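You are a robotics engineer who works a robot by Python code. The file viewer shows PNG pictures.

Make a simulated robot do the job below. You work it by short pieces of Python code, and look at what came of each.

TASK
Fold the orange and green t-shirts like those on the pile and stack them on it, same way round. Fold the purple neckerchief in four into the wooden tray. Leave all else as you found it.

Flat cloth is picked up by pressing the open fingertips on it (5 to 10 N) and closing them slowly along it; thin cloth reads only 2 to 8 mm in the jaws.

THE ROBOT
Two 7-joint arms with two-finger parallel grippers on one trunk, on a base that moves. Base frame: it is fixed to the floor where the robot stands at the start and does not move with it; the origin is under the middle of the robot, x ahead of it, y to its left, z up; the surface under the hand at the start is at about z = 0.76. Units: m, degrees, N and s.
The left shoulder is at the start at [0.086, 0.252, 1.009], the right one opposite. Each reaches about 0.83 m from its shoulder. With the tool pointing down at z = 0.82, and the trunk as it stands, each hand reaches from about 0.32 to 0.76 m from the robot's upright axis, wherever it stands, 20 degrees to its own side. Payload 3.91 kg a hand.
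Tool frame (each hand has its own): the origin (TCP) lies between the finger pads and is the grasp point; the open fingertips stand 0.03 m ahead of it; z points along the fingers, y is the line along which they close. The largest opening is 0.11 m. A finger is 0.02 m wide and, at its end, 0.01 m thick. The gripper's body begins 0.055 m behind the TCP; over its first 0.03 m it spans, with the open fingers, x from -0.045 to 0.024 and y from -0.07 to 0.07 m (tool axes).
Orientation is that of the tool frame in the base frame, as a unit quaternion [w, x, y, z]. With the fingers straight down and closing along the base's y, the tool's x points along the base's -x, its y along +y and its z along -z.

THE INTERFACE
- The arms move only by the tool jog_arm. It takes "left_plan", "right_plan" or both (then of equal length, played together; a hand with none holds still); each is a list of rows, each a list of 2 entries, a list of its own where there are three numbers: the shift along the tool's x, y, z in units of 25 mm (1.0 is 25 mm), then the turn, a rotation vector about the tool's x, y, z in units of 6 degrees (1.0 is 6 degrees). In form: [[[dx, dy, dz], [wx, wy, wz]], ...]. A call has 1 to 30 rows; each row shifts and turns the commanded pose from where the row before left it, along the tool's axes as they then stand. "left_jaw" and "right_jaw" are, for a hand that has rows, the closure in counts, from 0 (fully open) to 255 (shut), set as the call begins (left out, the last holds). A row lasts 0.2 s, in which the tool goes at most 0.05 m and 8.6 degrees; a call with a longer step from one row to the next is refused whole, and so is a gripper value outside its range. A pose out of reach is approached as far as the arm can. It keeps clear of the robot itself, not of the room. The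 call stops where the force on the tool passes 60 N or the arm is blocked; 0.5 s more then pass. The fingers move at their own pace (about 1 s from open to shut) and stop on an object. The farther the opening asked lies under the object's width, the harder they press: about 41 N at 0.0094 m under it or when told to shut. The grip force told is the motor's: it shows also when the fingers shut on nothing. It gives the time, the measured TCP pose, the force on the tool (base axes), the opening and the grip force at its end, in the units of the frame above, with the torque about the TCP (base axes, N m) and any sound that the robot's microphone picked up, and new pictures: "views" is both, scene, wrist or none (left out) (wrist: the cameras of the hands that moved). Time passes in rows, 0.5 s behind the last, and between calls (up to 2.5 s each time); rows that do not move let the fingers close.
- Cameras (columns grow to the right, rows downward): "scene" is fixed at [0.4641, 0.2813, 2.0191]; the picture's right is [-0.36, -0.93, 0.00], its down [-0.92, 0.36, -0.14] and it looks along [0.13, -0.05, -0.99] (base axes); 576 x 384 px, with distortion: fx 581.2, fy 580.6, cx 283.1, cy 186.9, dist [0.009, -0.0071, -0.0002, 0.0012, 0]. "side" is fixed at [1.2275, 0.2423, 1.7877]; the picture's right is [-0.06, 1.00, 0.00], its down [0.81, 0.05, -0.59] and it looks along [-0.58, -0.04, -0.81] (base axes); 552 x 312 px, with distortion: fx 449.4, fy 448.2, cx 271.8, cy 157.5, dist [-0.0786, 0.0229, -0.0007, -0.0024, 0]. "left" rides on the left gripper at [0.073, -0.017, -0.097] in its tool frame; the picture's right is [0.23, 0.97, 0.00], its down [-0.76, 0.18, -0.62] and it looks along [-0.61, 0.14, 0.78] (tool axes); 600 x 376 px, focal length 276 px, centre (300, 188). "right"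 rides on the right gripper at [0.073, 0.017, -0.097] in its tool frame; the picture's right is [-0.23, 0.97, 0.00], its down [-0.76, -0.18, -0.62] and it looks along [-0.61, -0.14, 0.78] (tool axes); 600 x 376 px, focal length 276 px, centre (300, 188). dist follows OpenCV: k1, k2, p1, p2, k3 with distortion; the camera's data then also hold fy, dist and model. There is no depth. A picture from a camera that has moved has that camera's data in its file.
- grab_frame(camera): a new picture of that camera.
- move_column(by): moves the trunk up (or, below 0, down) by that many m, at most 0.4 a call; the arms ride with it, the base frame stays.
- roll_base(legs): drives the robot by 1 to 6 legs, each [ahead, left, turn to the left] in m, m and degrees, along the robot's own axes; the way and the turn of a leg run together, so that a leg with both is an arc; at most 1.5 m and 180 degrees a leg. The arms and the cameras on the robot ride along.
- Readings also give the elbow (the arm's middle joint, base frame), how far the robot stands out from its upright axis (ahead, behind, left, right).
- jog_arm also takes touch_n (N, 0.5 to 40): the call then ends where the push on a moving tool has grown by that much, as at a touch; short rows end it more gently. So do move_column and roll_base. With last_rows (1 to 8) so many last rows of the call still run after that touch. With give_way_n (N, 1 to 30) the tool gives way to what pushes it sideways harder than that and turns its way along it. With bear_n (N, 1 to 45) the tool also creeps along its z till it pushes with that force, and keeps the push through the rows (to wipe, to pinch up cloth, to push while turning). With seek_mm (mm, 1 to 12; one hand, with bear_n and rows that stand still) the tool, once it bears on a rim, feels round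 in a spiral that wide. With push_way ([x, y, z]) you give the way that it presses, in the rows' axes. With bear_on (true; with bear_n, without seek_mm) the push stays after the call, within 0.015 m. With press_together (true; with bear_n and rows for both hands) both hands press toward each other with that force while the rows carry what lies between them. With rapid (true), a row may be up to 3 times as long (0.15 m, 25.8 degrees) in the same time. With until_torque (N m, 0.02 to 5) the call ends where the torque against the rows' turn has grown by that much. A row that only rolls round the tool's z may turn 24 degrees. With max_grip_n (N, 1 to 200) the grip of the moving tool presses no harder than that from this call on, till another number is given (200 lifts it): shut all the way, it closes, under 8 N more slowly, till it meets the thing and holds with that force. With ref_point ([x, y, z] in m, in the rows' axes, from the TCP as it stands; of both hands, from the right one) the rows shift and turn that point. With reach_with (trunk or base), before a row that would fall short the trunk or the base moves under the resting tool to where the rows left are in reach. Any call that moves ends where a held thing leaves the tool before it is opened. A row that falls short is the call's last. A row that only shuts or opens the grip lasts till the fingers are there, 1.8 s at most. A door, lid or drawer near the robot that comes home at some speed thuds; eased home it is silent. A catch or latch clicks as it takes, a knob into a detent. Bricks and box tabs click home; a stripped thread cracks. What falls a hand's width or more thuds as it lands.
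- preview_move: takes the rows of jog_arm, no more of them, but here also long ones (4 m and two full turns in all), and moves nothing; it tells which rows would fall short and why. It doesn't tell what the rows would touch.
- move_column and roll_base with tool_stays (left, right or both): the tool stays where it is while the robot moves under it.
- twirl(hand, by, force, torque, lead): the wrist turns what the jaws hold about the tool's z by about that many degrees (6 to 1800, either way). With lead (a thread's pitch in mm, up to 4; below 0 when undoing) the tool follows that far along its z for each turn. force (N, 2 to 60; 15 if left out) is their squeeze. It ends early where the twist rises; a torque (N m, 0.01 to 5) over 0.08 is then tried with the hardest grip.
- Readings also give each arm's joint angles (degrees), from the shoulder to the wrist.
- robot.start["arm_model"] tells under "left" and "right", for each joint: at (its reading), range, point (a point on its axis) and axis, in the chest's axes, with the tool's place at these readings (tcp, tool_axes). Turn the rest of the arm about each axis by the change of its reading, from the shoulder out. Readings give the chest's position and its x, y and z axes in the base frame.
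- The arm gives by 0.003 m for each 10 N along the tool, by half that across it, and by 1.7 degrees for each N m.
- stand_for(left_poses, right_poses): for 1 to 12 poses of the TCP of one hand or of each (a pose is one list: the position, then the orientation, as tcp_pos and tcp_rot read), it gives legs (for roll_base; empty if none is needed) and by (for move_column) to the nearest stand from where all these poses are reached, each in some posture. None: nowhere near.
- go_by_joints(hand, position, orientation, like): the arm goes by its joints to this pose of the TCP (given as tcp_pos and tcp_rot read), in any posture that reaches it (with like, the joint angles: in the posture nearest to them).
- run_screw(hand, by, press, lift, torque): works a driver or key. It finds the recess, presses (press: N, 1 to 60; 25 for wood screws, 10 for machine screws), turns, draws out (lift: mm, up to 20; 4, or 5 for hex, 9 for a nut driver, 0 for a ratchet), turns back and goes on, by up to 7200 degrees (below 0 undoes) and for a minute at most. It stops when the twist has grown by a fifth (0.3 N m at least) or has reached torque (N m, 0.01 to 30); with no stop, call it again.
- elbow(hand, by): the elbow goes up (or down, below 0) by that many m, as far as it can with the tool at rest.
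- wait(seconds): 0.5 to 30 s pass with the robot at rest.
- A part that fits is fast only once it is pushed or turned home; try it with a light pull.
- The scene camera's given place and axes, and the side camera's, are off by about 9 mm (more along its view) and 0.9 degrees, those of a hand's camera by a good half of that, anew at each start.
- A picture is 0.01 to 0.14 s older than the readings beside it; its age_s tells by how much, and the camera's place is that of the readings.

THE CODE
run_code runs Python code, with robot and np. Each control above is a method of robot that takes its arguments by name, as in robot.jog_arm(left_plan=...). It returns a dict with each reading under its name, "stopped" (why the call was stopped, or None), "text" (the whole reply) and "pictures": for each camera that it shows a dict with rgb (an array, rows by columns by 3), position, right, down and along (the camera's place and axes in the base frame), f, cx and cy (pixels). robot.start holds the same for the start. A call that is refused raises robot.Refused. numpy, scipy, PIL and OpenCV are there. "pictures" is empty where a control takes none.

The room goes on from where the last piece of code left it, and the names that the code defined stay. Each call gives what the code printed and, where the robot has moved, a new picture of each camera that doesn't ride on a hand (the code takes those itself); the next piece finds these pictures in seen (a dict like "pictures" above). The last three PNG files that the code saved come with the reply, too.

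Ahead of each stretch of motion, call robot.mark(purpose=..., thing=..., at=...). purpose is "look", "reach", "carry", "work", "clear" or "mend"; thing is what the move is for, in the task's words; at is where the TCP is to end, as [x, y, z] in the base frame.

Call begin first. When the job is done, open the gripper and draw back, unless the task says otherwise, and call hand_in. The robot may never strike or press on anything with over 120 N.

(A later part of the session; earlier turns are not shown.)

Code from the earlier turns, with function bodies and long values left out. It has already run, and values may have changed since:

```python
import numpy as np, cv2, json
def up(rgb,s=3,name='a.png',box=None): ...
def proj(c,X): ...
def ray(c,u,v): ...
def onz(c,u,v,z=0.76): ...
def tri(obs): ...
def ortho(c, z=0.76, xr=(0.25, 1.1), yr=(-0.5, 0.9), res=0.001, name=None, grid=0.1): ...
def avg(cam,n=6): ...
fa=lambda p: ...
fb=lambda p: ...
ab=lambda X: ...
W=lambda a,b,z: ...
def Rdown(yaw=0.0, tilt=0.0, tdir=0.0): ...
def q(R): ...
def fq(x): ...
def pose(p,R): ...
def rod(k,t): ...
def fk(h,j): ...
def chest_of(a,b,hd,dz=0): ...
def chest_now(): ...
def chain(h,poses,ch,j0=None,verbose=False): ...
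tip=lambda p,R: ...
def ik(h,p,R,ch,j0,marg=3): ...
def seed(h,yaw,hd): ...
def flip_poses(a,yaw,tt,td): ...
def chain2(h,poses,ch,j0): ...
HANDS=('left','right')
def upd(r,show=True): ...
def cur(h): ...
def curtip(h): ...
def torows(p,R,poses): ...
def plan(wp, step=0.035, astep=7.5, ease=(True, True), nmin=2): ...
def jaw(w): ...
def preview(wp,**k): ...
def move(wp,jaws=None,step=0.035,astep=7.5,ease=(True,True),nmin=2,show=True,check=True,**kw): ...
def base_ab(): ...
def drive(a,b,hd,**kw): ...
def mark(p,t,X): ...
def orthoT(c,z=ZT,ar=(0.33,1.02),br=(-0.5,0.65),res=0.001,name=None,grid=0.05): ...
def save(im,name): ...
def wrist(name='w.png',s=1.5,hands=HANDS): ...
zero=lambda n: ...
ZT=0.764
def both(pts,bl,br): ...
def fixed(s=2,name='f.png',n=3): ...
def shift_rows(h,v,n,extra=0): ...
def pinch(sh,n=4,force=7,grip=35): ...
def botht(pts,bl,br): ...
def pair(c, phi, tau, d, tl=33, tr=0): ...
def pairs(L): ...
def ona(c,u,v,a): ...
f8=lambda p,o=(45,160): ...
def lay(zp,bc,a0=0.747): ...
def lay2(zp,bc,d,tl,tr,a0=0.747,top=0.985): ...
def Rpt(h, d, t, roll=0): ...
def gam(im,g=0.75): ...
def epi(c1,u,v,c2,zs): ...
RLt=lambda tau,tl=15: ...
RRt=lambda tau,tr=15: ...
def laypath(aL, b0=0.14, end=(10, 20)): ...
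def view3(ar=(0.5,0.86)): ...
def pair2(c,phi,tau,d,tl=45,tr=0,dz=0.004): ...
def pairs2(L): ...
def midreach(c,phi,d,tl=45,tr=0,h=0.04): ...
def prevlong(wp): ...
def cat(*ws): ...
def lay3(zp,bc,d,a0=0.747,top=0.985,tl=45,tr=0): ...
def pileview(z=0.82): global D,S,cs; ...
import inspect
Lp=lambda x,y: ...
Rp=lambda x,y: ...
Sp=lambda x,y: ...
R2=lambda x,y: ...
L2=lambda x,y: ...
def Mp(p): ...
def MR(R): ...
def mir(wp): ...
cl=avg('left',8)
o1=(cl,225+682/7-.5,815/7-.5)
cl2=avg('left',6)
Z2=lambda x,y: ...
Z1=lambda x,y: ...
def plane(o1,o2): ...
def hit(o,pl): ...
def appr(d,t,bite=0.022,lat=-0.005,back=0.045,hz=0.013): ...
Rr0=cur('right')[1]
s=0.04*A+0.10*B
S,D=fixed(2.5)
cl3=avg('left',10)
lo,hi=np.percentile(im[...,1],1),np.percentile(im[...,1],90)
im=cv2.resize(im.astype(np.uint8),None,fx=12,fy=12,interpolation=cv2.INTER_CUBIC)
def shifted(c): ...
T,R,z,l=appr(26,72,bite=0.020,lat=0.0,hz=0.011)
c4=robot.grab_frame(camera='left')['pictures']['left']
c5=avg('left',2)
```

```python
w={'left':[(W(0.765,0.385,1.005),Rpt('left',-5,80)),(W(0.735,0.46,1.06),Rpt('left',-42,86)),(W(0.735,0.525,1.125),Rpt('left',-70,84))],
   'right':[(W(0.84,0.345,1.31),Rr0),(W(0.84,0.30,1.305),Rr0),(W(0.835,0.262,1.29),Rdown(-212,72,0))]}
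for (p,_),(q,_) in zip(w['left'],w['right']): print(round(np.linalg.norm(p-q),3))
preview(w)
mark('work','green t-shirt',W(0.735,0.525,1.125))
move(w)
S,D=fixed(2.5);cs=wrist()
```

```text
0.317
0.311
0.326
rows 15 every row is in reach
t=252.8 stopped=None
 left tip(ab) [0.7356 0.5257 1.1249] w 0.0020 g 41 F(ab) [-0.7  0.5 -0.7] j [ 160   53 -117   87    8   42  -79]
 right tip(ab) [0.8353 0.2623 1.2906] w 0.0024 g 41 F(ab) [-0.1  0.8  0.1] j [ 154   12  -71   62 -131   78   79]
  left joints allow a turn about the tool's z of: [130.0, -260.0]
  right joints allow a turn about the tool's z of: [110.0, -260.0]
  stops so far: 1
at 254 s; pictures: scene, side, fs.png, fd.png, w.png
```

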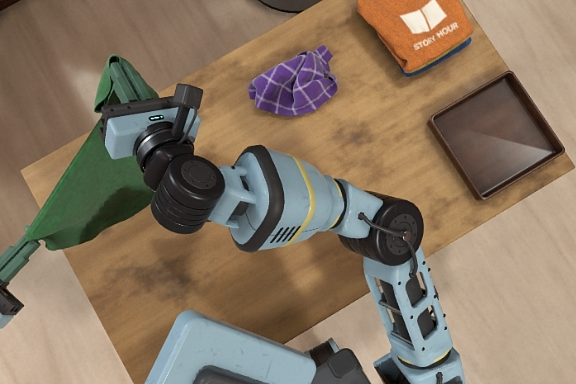

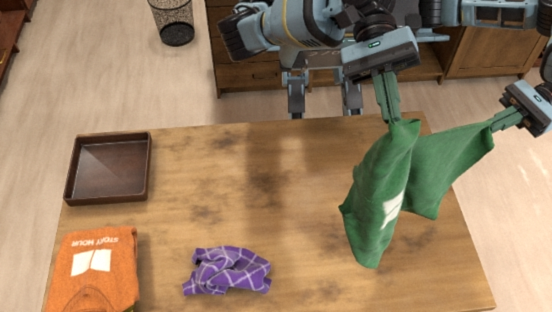

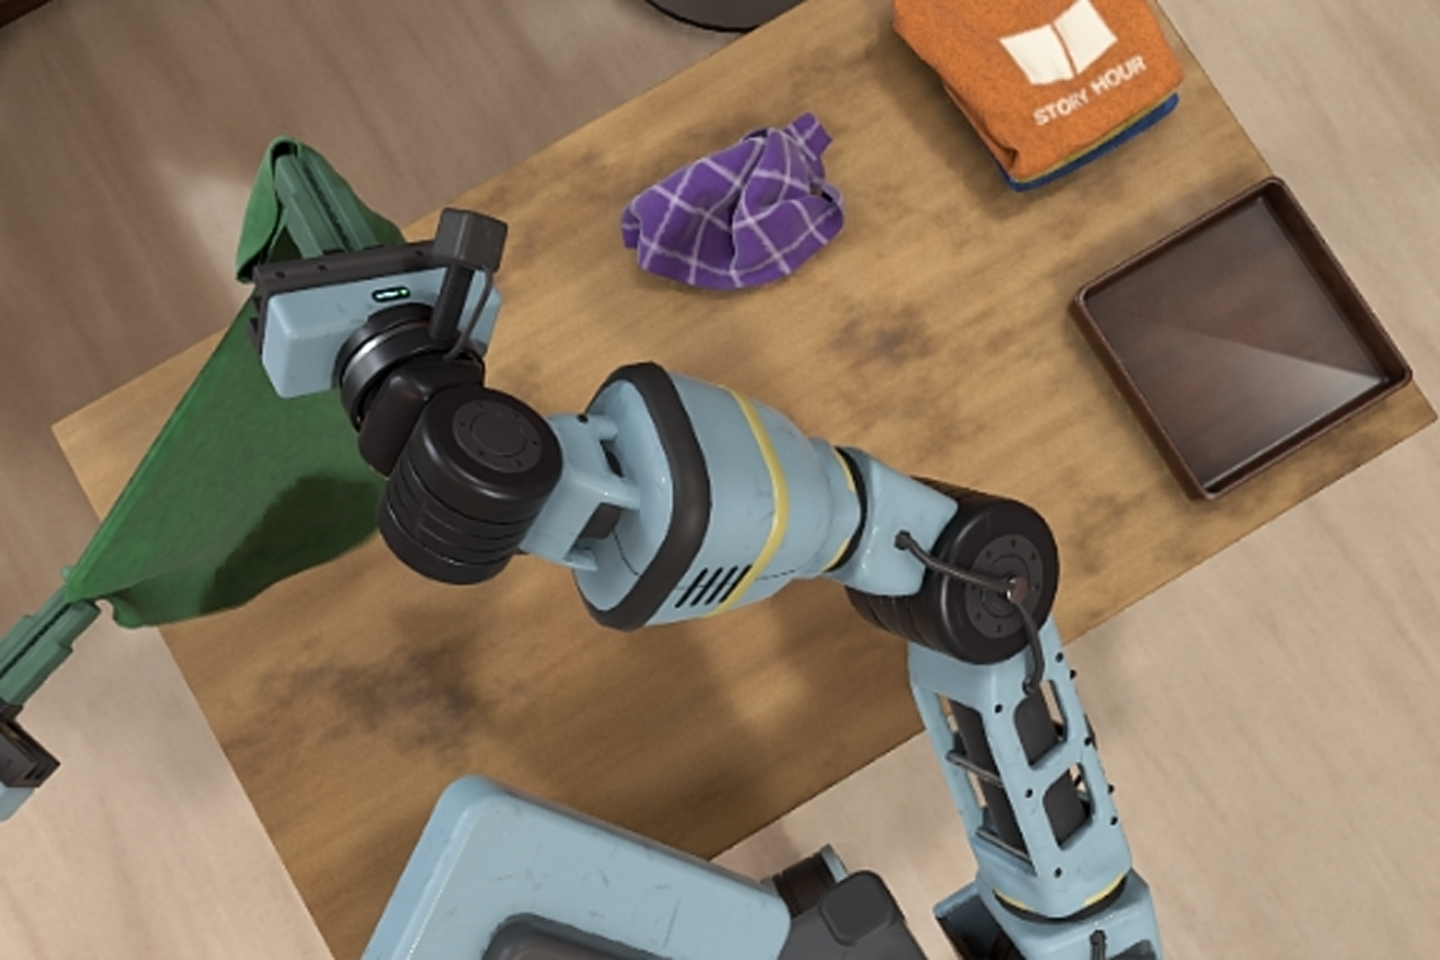

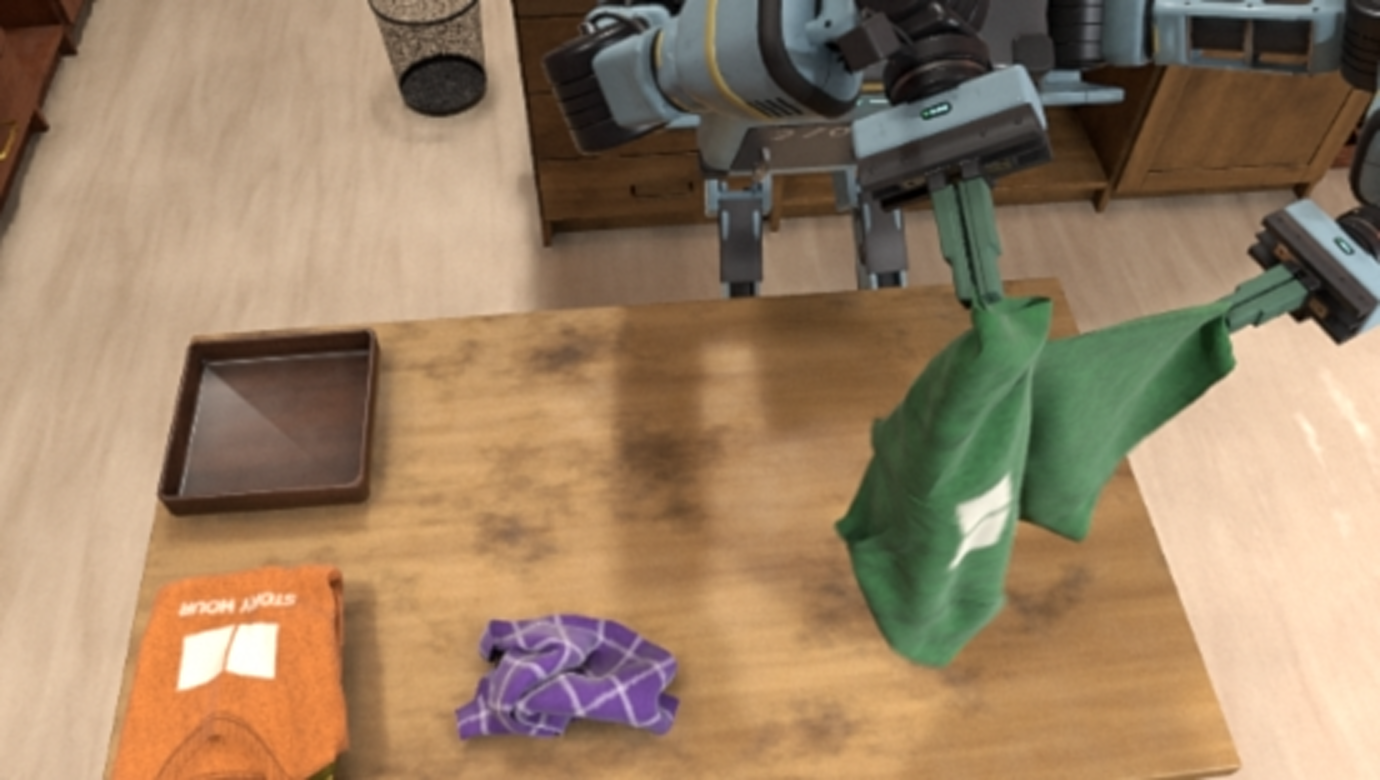

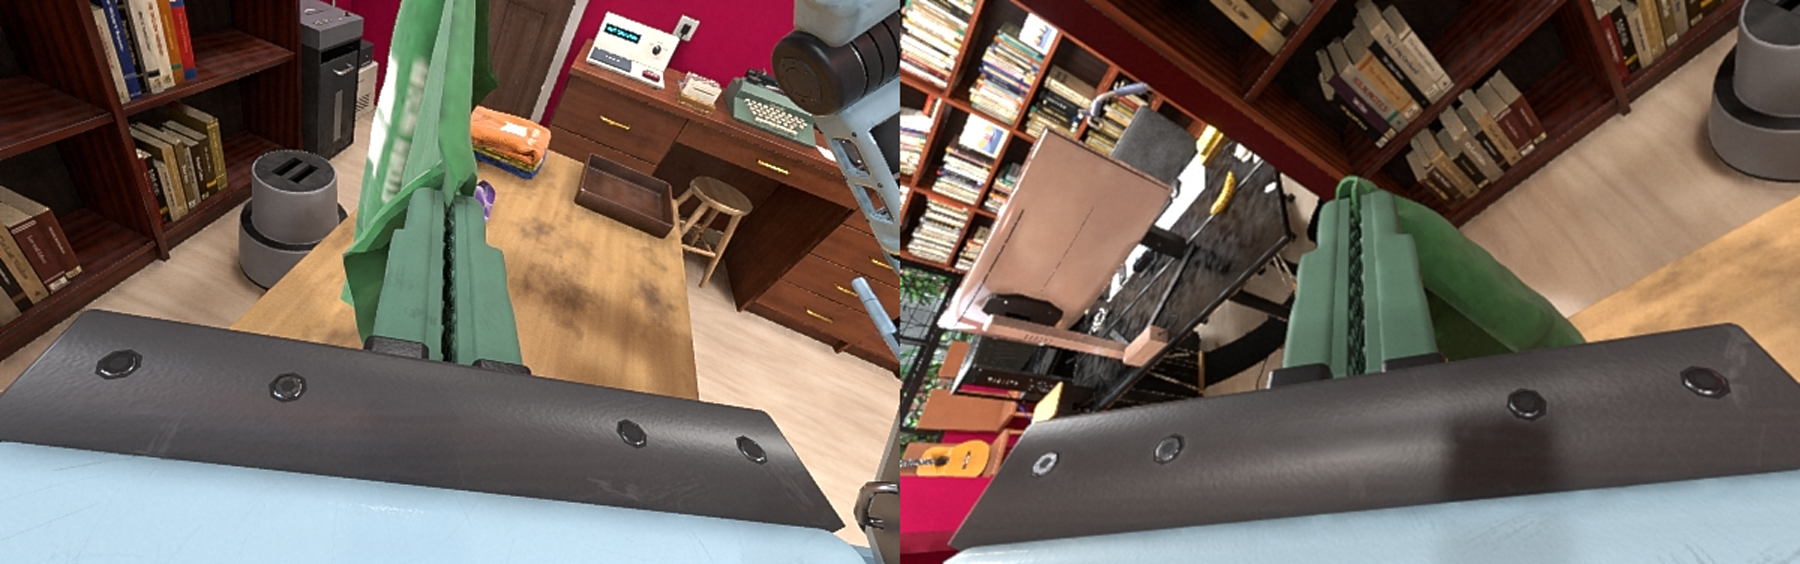

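```python
w={'left':[(W(0.79,0.545,1.17),Rdown(108,58,-58)),(W(0.865,0.548,1.215),Rdown(98,58,-25)),(W(0.92,0.549,1.235),RLt(70,8))],
   'right':[(W(0.85,0.245,1.29),Rdown(-216,72,0)),(W(0.885,0.228,1.288),Rdown(-222,73,0)),(W(0.92,0.218,1.285),Rdown(-228,74,0))]}
for (p,_),(q,_) in zip(w['left'],w['right']): print(round(np.linalg.norm(p-q),3))
preview(w)
def laypathM(aL,bR=0.22,db=0.33,yr=(-228,-232,-238,-243,-245),end=(10,20),dzs=(0.05,0.07,0.085,0.088)):
    L=[];R=[]
    for (h,tl,tr,off),y,dz in zip(((0.44,74,72,0.0),(0.33,60,55,0.005),(0.2,42,40,0.005),(0.10,25,end[1],0.0)),yr,dzs):
        R.append((W(aL+h+off,bR,ZT+h),Rdown(y,tl,0)));L.append((W(aL+h+off,bR+db,ZT+h-dz),RLt(tr,5)))
    R.append((W(aL,bR,ZT+0.012),Rdown(yr[-1],end[0],0)));L.append((W(aL+0.088,bR+db,ZT+0.011),RLt(end[1],5)))
    return {'left':L,'right':R}
lp=laypathM(0.455)
prevlong({h:w[h]+lp[h] for h in HANDS})
```

```text
0.329
0.329
0.335
rows 15 every row is in reach
every row is in reach
at 255 s; pictures: scene, side
```

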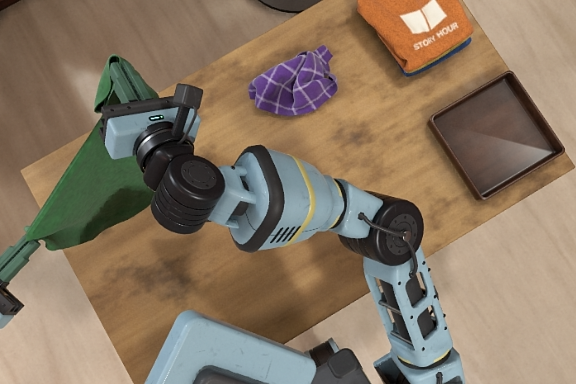

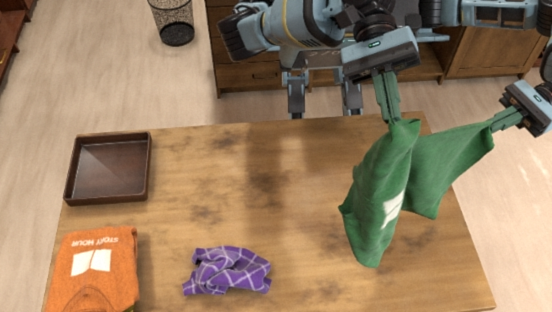

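```python
mark('work','green t-shirt',W(0.92,0.218,1.285))
move(w,step=0.03)
S,D=fixed(2.5);cs=wrist()
```

```text
t=258.6 stopped=None
 left tip(ab) [0.9203 0.5469 1.2351] w 0.0020 g 42 F(ab) [-0.6  0.1  0. ] j [ 160   21 -102   50  -94   46  -59]
 right tip(ab) [0.9196 0.2177 1.2846] w 0.0024 g 40 F(ab) [-0.1  0.5  0.6] j [ 151    6  -68   38 -132   62   82]
  left joints allow a turn about the tool's z of: [110.0, -230.0]
  right joints allow a turn about the tool's z of: [100.0, -260.0]
  stops so far: 1
at 260 s; pictures: scene, side, fs.png, fd.png, w.png
```

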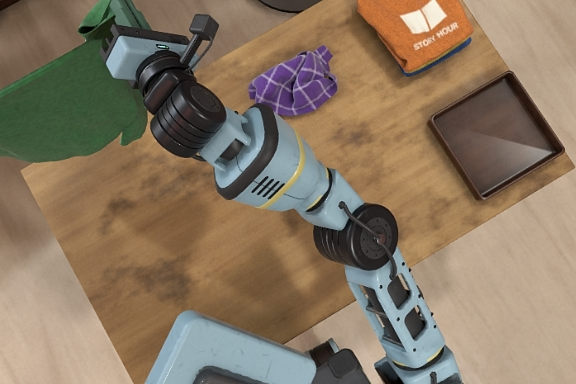

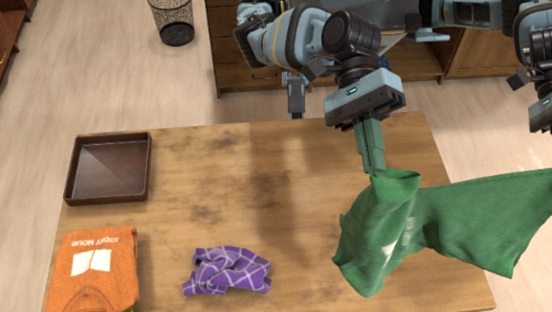

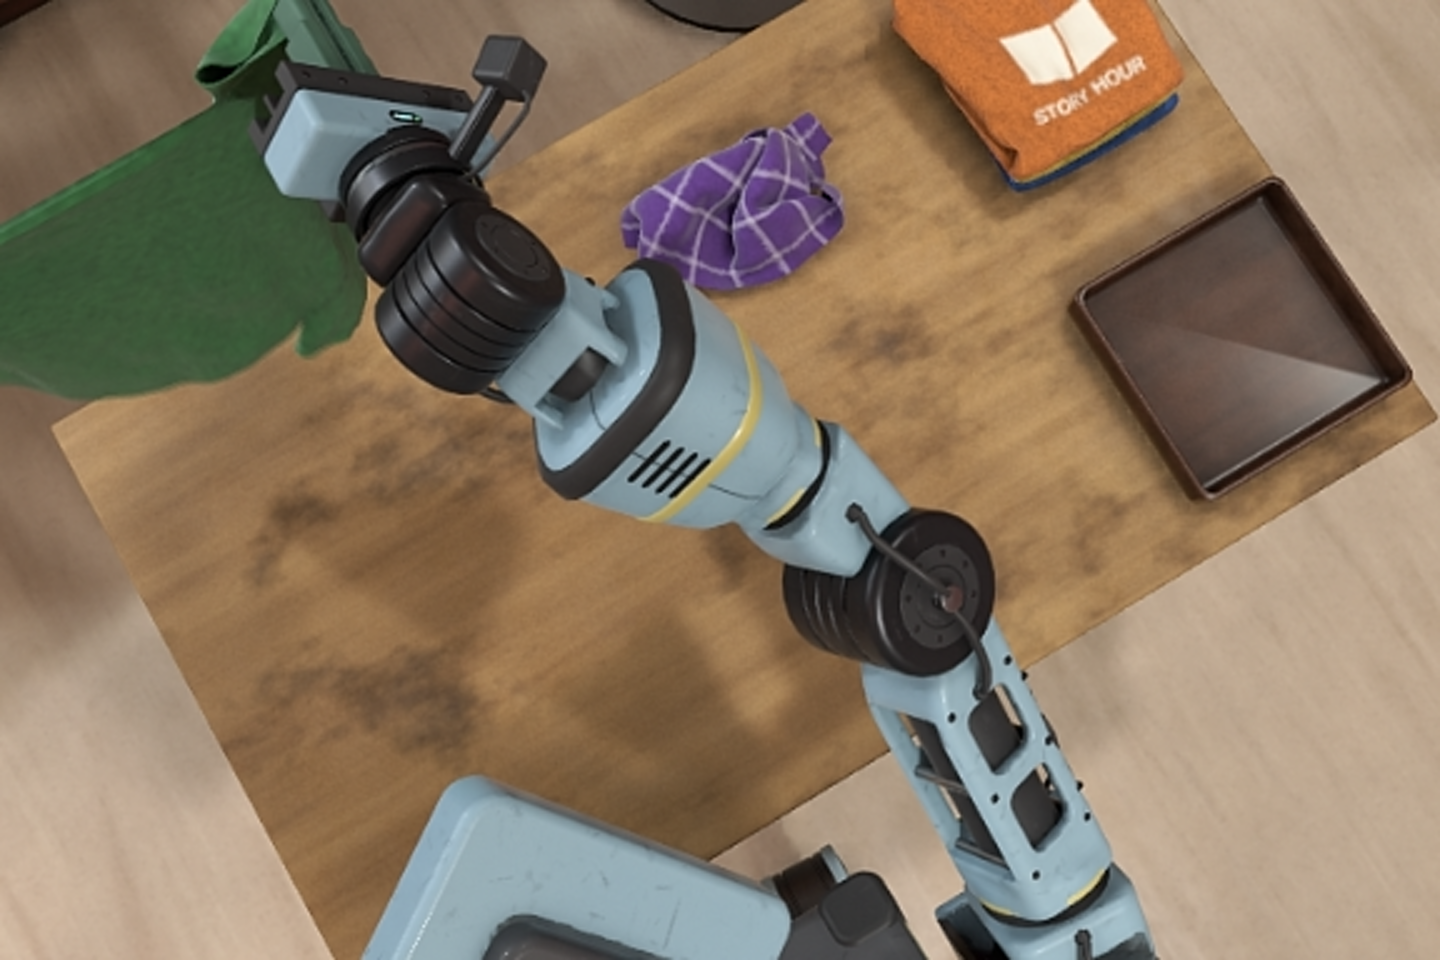

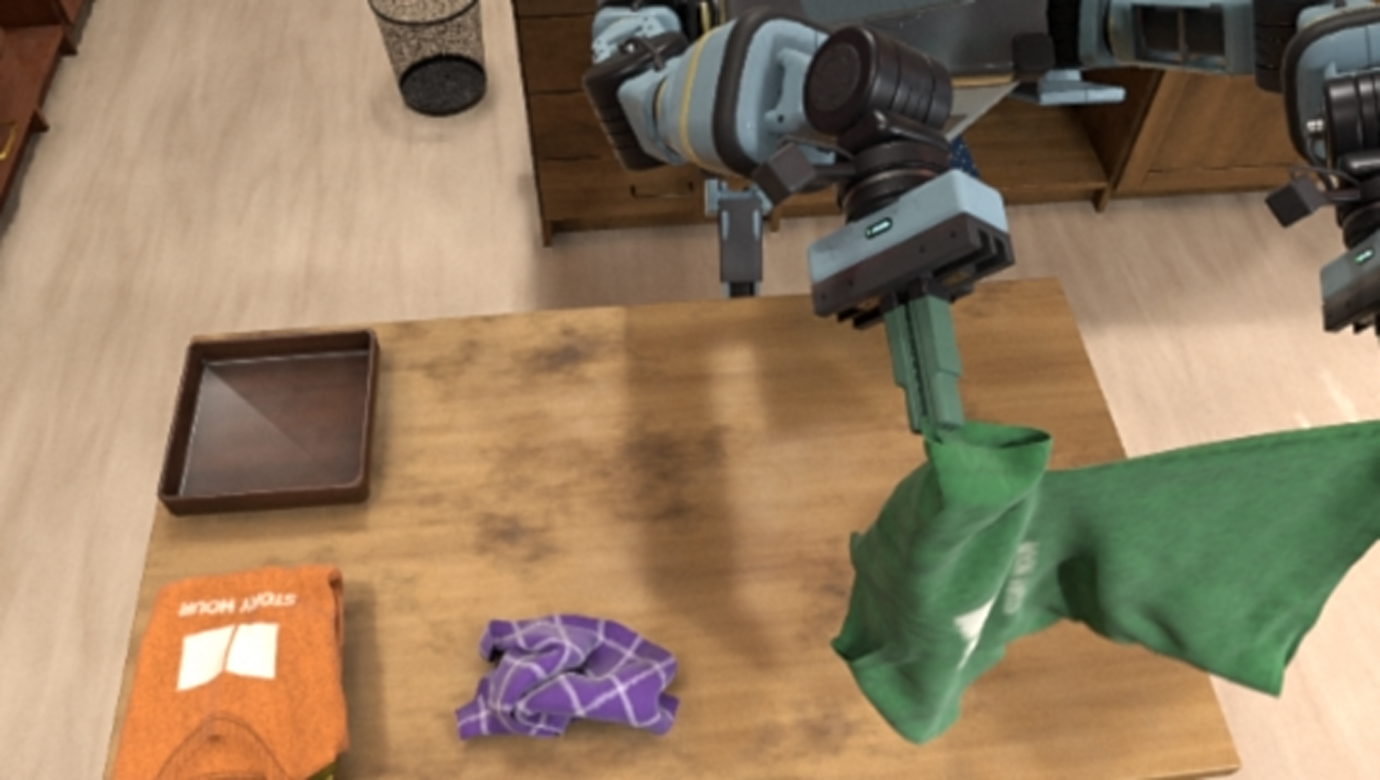

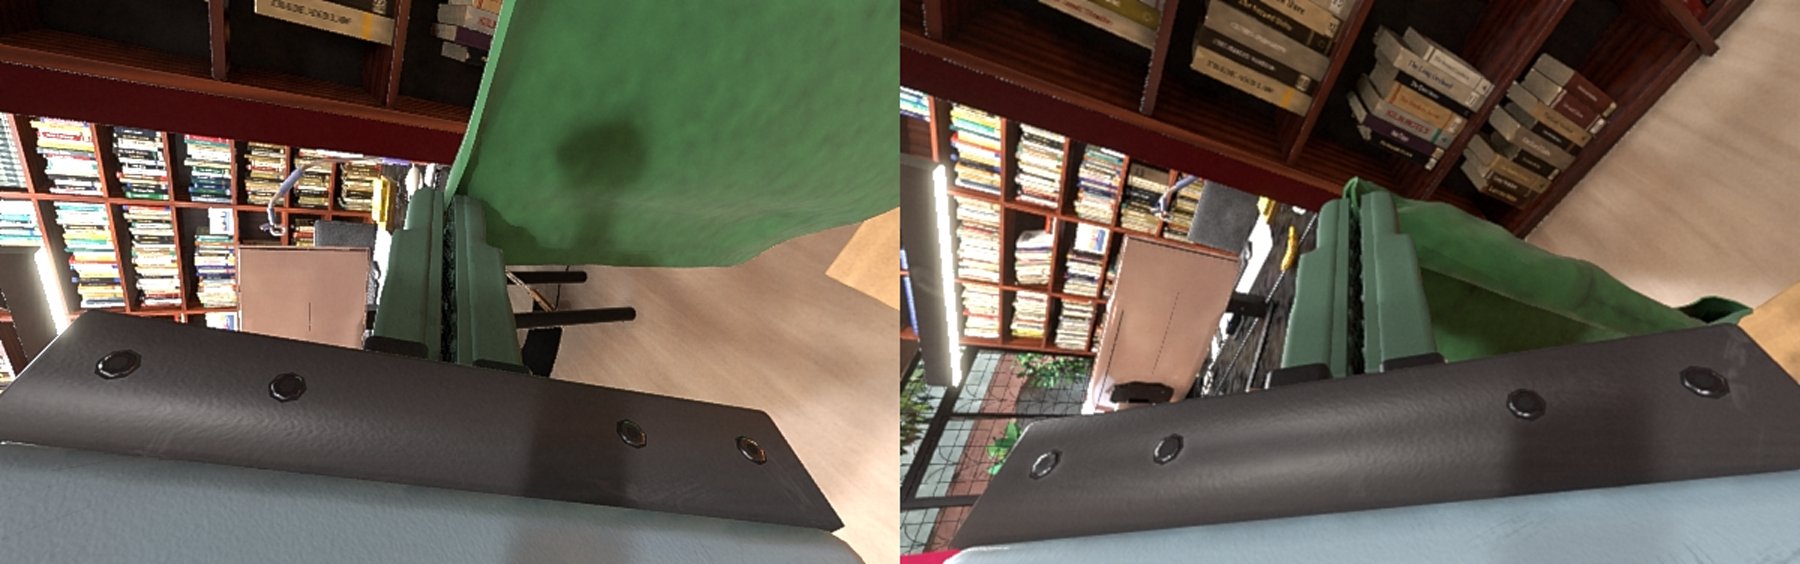

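```python
w={'left':[(W(0.92,0.553,1.275),RLt(72,8))],'right':[(W(0.92,0.207,1.265),Rdown(-240,74,0))]}
move(w,step=0.012)
S,D=fixed(2.5);cs=wrist()
```

```text
t=261.7 stopped=None
 left tip(ab) [0.9203 0.5531 1.2749] w 0.0020 g 40 F(ab) [-0.2 -0.8 -0.2] j [161  17 -99  42 -92  48 -66]
 right tip(ab) [0.9198 0.2066 1.2653] w 0.0024 g 41 F(ab) [-0.   1.1  0.5] j [ 148   11  -67   46 -135   64   96]
  left joints allow a turn about the tool's z of: [100.0, -230.0]
  right joints allow a turn about the tool's z of: [90.0, -270.0]
  stops so far: 1
at 263 s; pictures: scene, side, fs.png, fd.png, w.png
```

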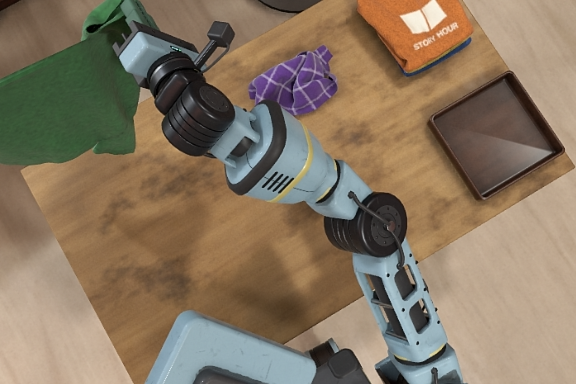

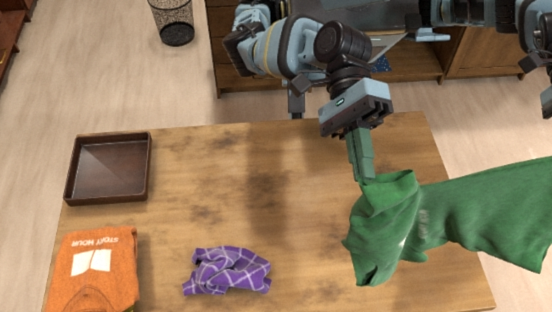

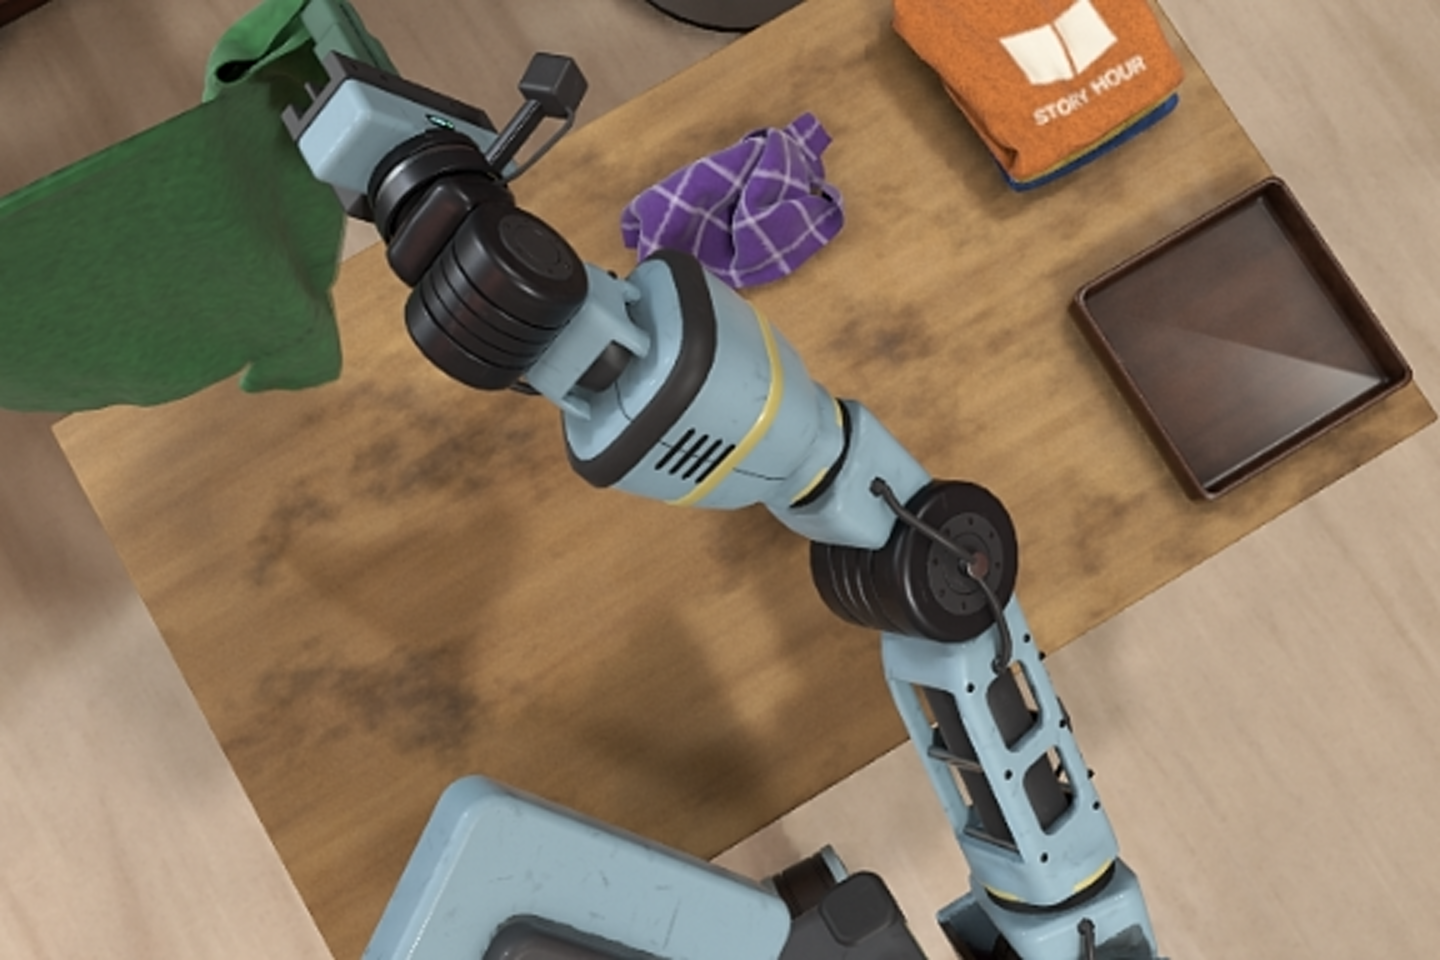

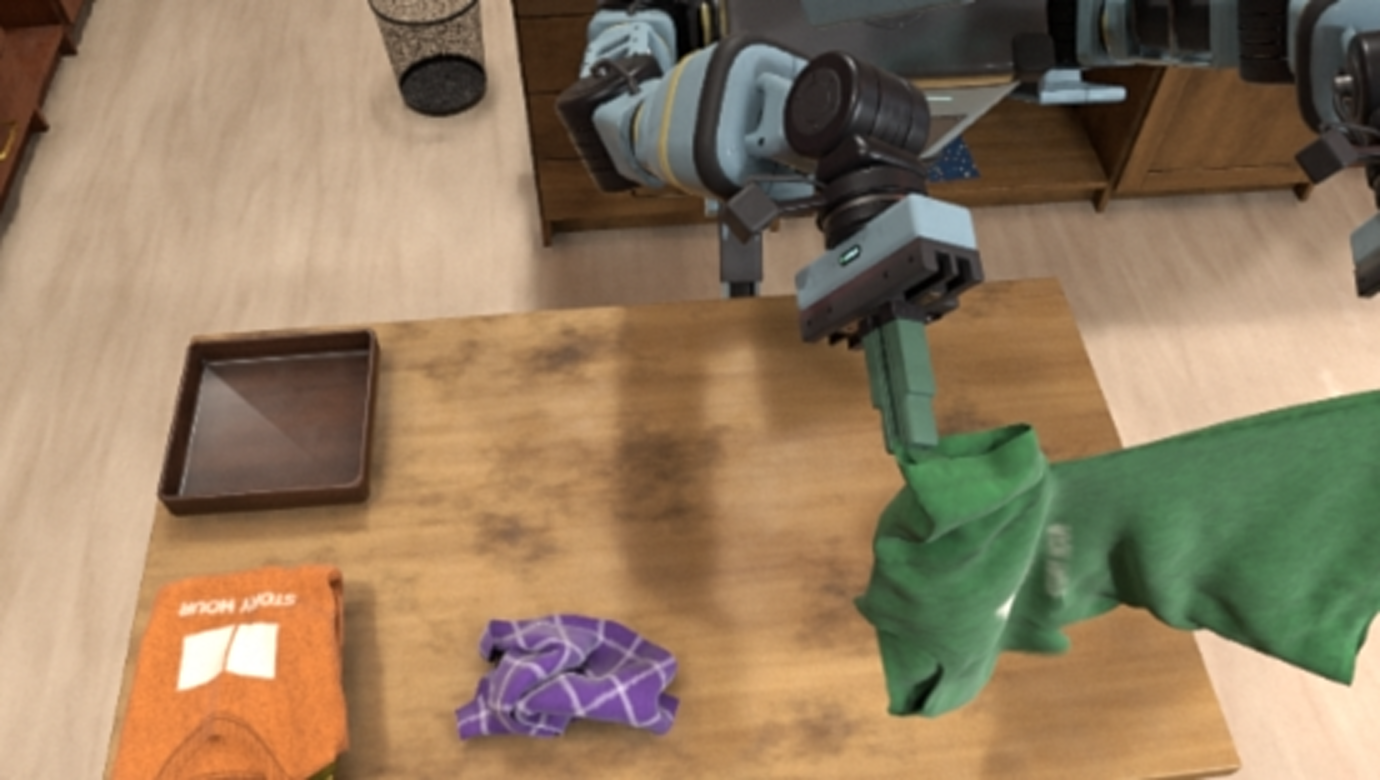

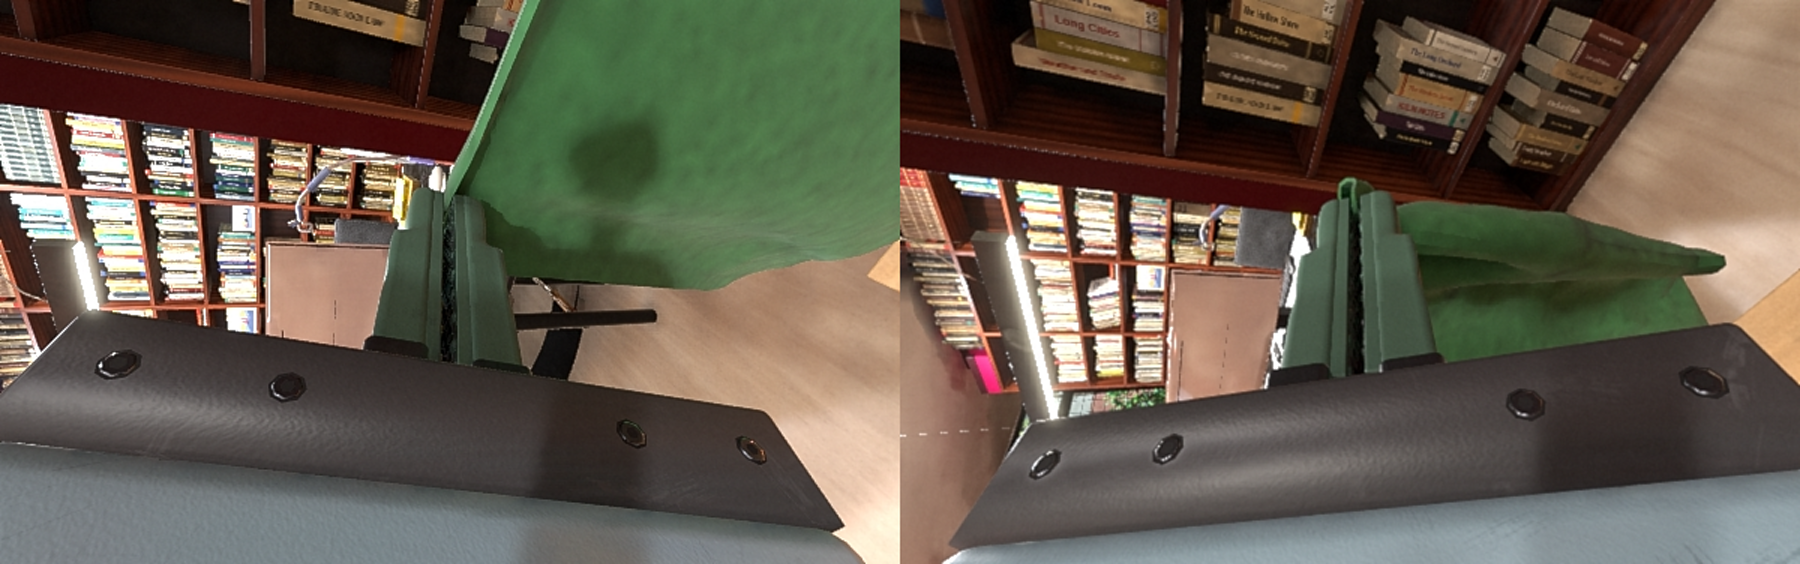

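```python
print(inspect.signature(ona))
Dp=lambda x,y:(D,(x+.5)/2.5-.5,(y+.5)/2.5-.5)
Sq=lambda x,y:(S,(x+.5)/2.5-.5,(y+.5)/2.5-.5)
for n,(x,y) in dict(armpit=(1050,468),cuffL=(1030,425),farhem=(1350,683),fararmpit=(1120,605),farcuffL=(1067,648),grip=(910,462)).items():
    print(n,ab(ona(*Dp(x,y),0.92)).round(3))
for n,o in dict(farcuffL=[Dp(1067,648),Sq(243,390)],fararmpit=[Dp(1120,605),Sq(248,365)],armpit=[Dp(1050,468),Sq(207,100)]).items():
    X,e=tri(o);print(n,ab(X).round(3),np.round(e,3))
up(gam(D['rgb'],0.75),7,'a.png',(320,140,552,300))
up(gam(S['rgb'],0.75),7,'b.png',(0,0,200,190))
```

```text
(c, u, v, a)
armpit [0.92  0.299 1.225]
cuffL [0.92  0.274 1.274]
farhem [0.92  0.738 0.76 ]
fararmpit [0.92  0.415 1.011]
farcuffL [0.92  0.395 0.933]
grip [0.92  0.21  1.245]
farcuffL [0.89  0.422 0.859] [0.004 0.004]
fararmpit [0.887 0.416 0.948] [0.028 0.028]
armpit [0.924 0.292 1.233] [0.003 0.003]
at 263 s; pictures: a.png, b.png
```

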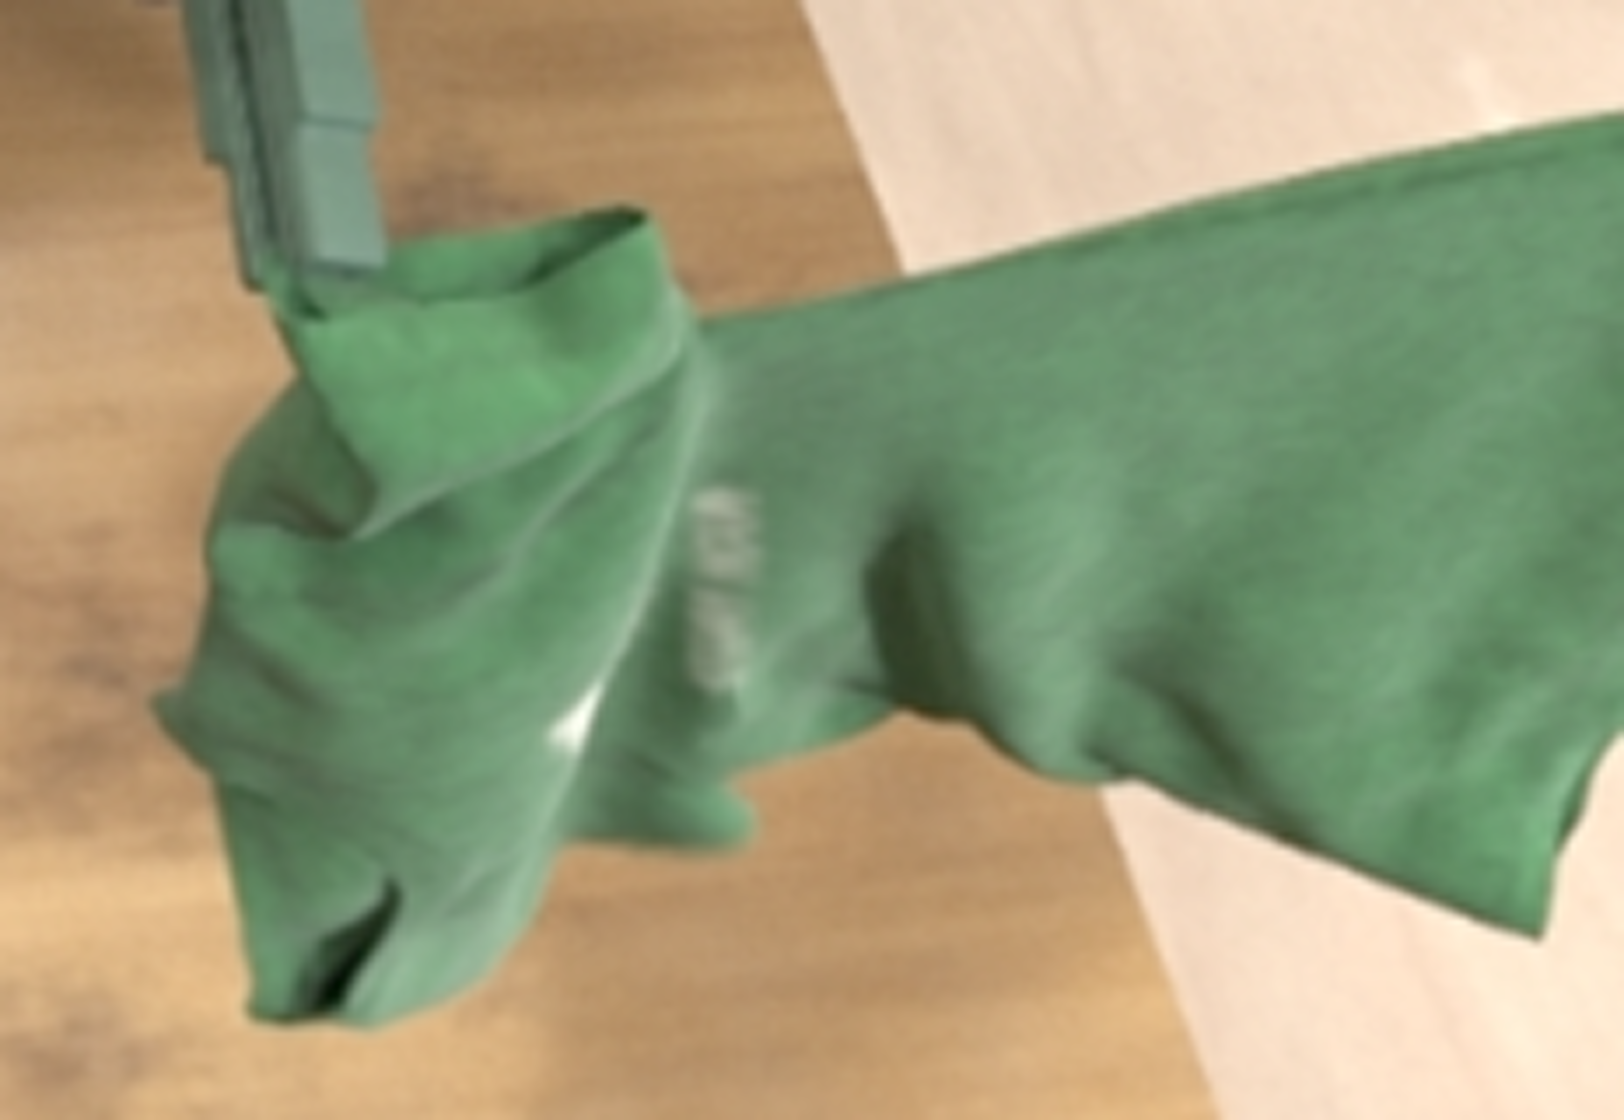

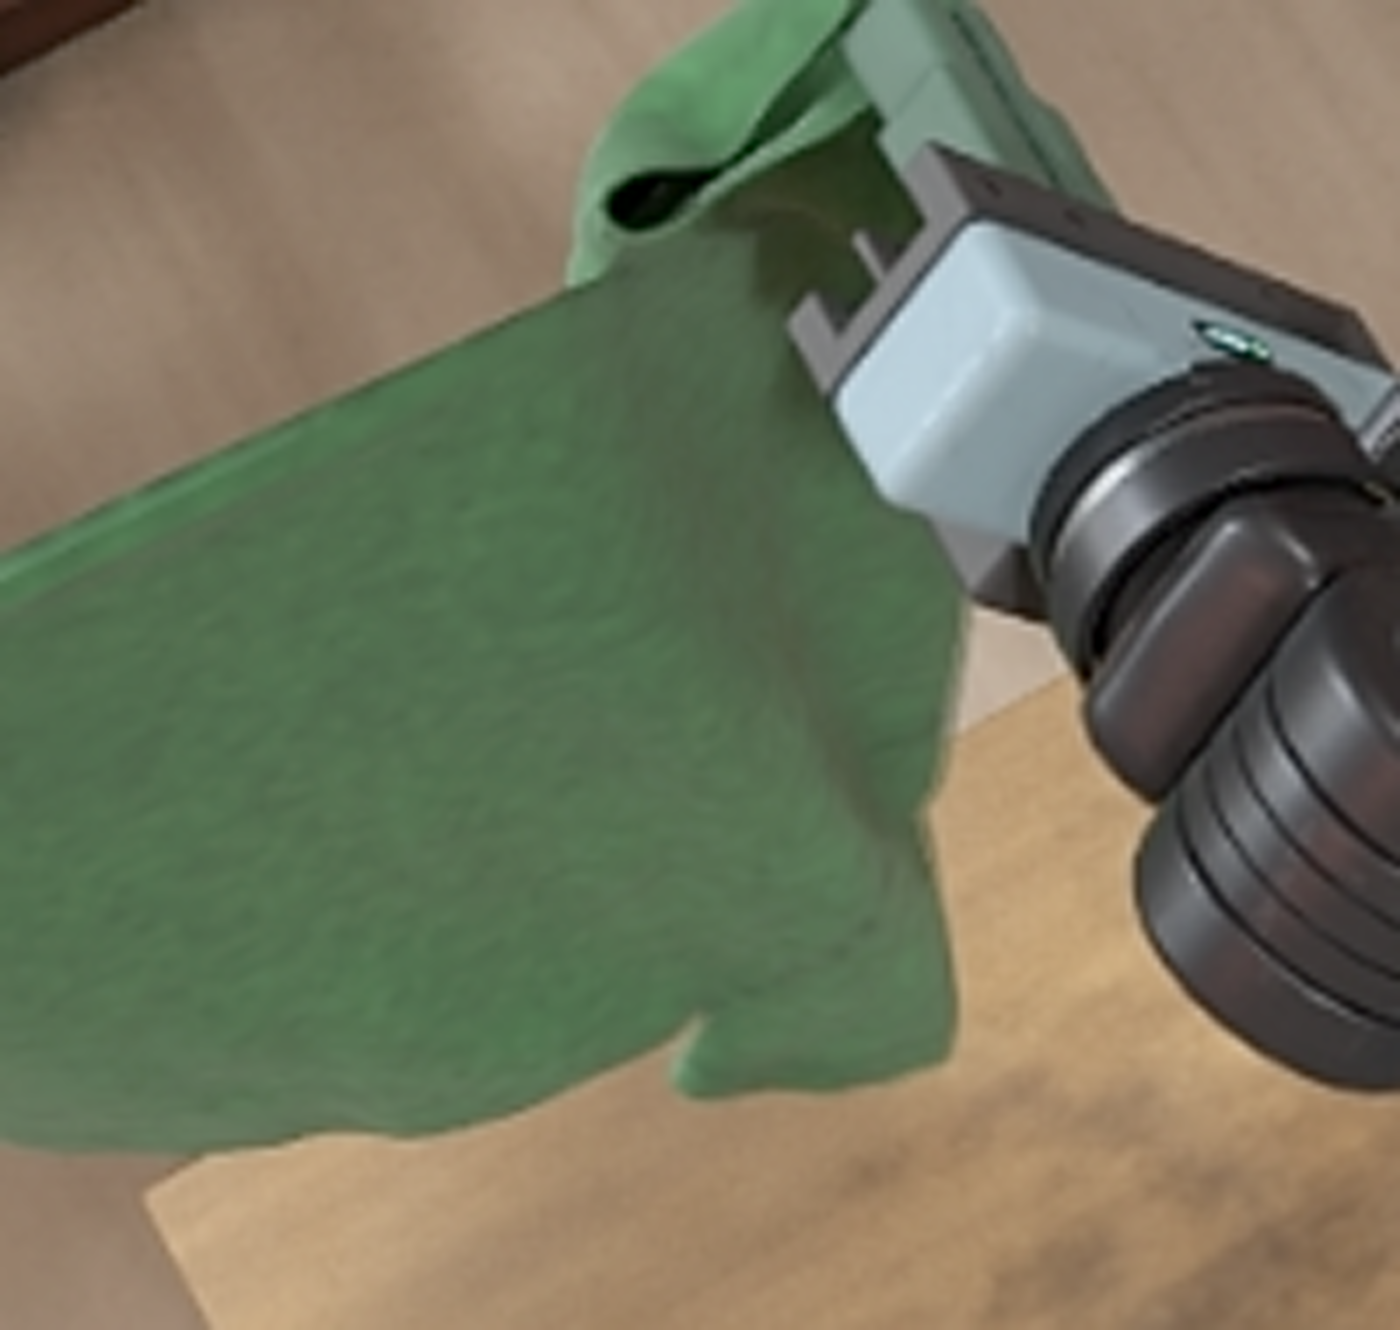

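```python
L=[];R=[]
for a,h,dz,tr_,tl_,y,bR in ((0.925,0.46,0.0,73,71,-240,0.203),(0.80,0.33,0.025,60,56,-242,0.203),(0.665,0.20,0.06,42,40,-244,0.206),(0.556,0.10,0.082,25,22,-245,0.21)):
    db=np.sqrt(0.337**2-dz**2)
    R.append((W(a,bR,ZT+h),Rdown(y,tr_,0)));L.append((W(a,bR+db,ZT+h-dz),RLt(tl_,5)))
R.append((W(0.45,0.21,ZT+0.012),Rdown(-245,8,0)));L.append((W(0.535,0.537,ZT+0.011),RLt(20,5)))
lp={'left':L,'right':R}
preview(lp,step=0.026)
mark('work','green t-shirt',W(0.45,0.21,ZT+0.012))
move(lp,step=0.026)
S,D=fixed(2.5);cs=wrist()
```

```text
rows 31 every row is in reach
Traceback (most recent call last):
  File "code92", line 9, in <module>
    move(lp,step=0.026)
    ~~~~^^^^^^^^^^^^^^^
  File "code9", line 54, in move
    if 'would fall short' in t: raise RuntimeError('NOT MOVED (part %d): '%(i//m)+t)
                                ^^^^^^^^^^^^^^^^^^^^^^^^^^^^^^^^^^^^^^^^^^^^^^^^^^^^
RuntimeError: NOT MOVED (part 1): right hand would fall short: row 15 (row 15: joint 4 at its end (1 is at the shoulder); short by 0.011 m and 1.0 degrees; the last pose is in reach with the trunk moved by 0.05 m; with reach_with the robot looks for a place from which the rows are in reach)
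at 267 s; pictures: scene, side
```

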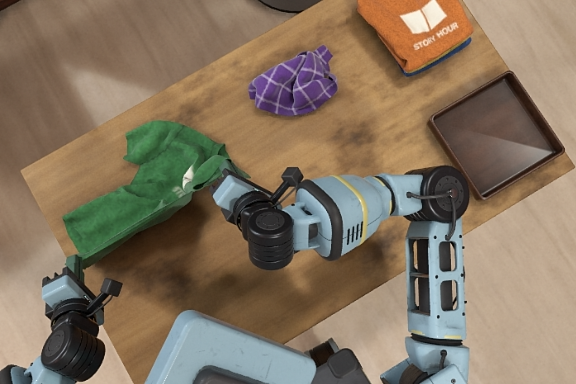

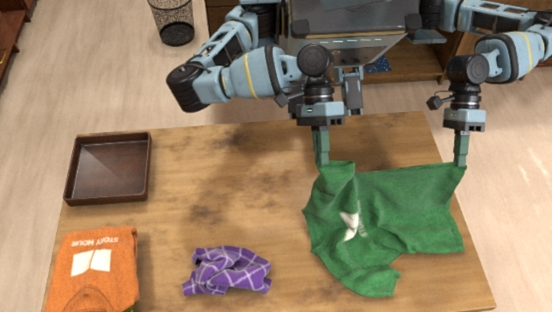

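```python
for h in HANDS: print(h,ab(curtip(h)).round(3))
S,D=fixed(2.5)
for tl,aL in ((0,0.45),(-6,0.45),(0,0.46)):
    lp2={'left':L[2:],'right':R[2:4]+[(W(aL,0.21,ZT+0.012),Rdown(-245,tl,0))]}
    preview(lp2,step=0.026)
```

```text
left [0.709 0.537 0.955]
right [0.709 0.204 1.004]
rows 16 every row is in reach
rows 16 every row is in reach
rows 16 every row is in reach
at 268 s; pictures: scene, side, fs.png, fd.png
```

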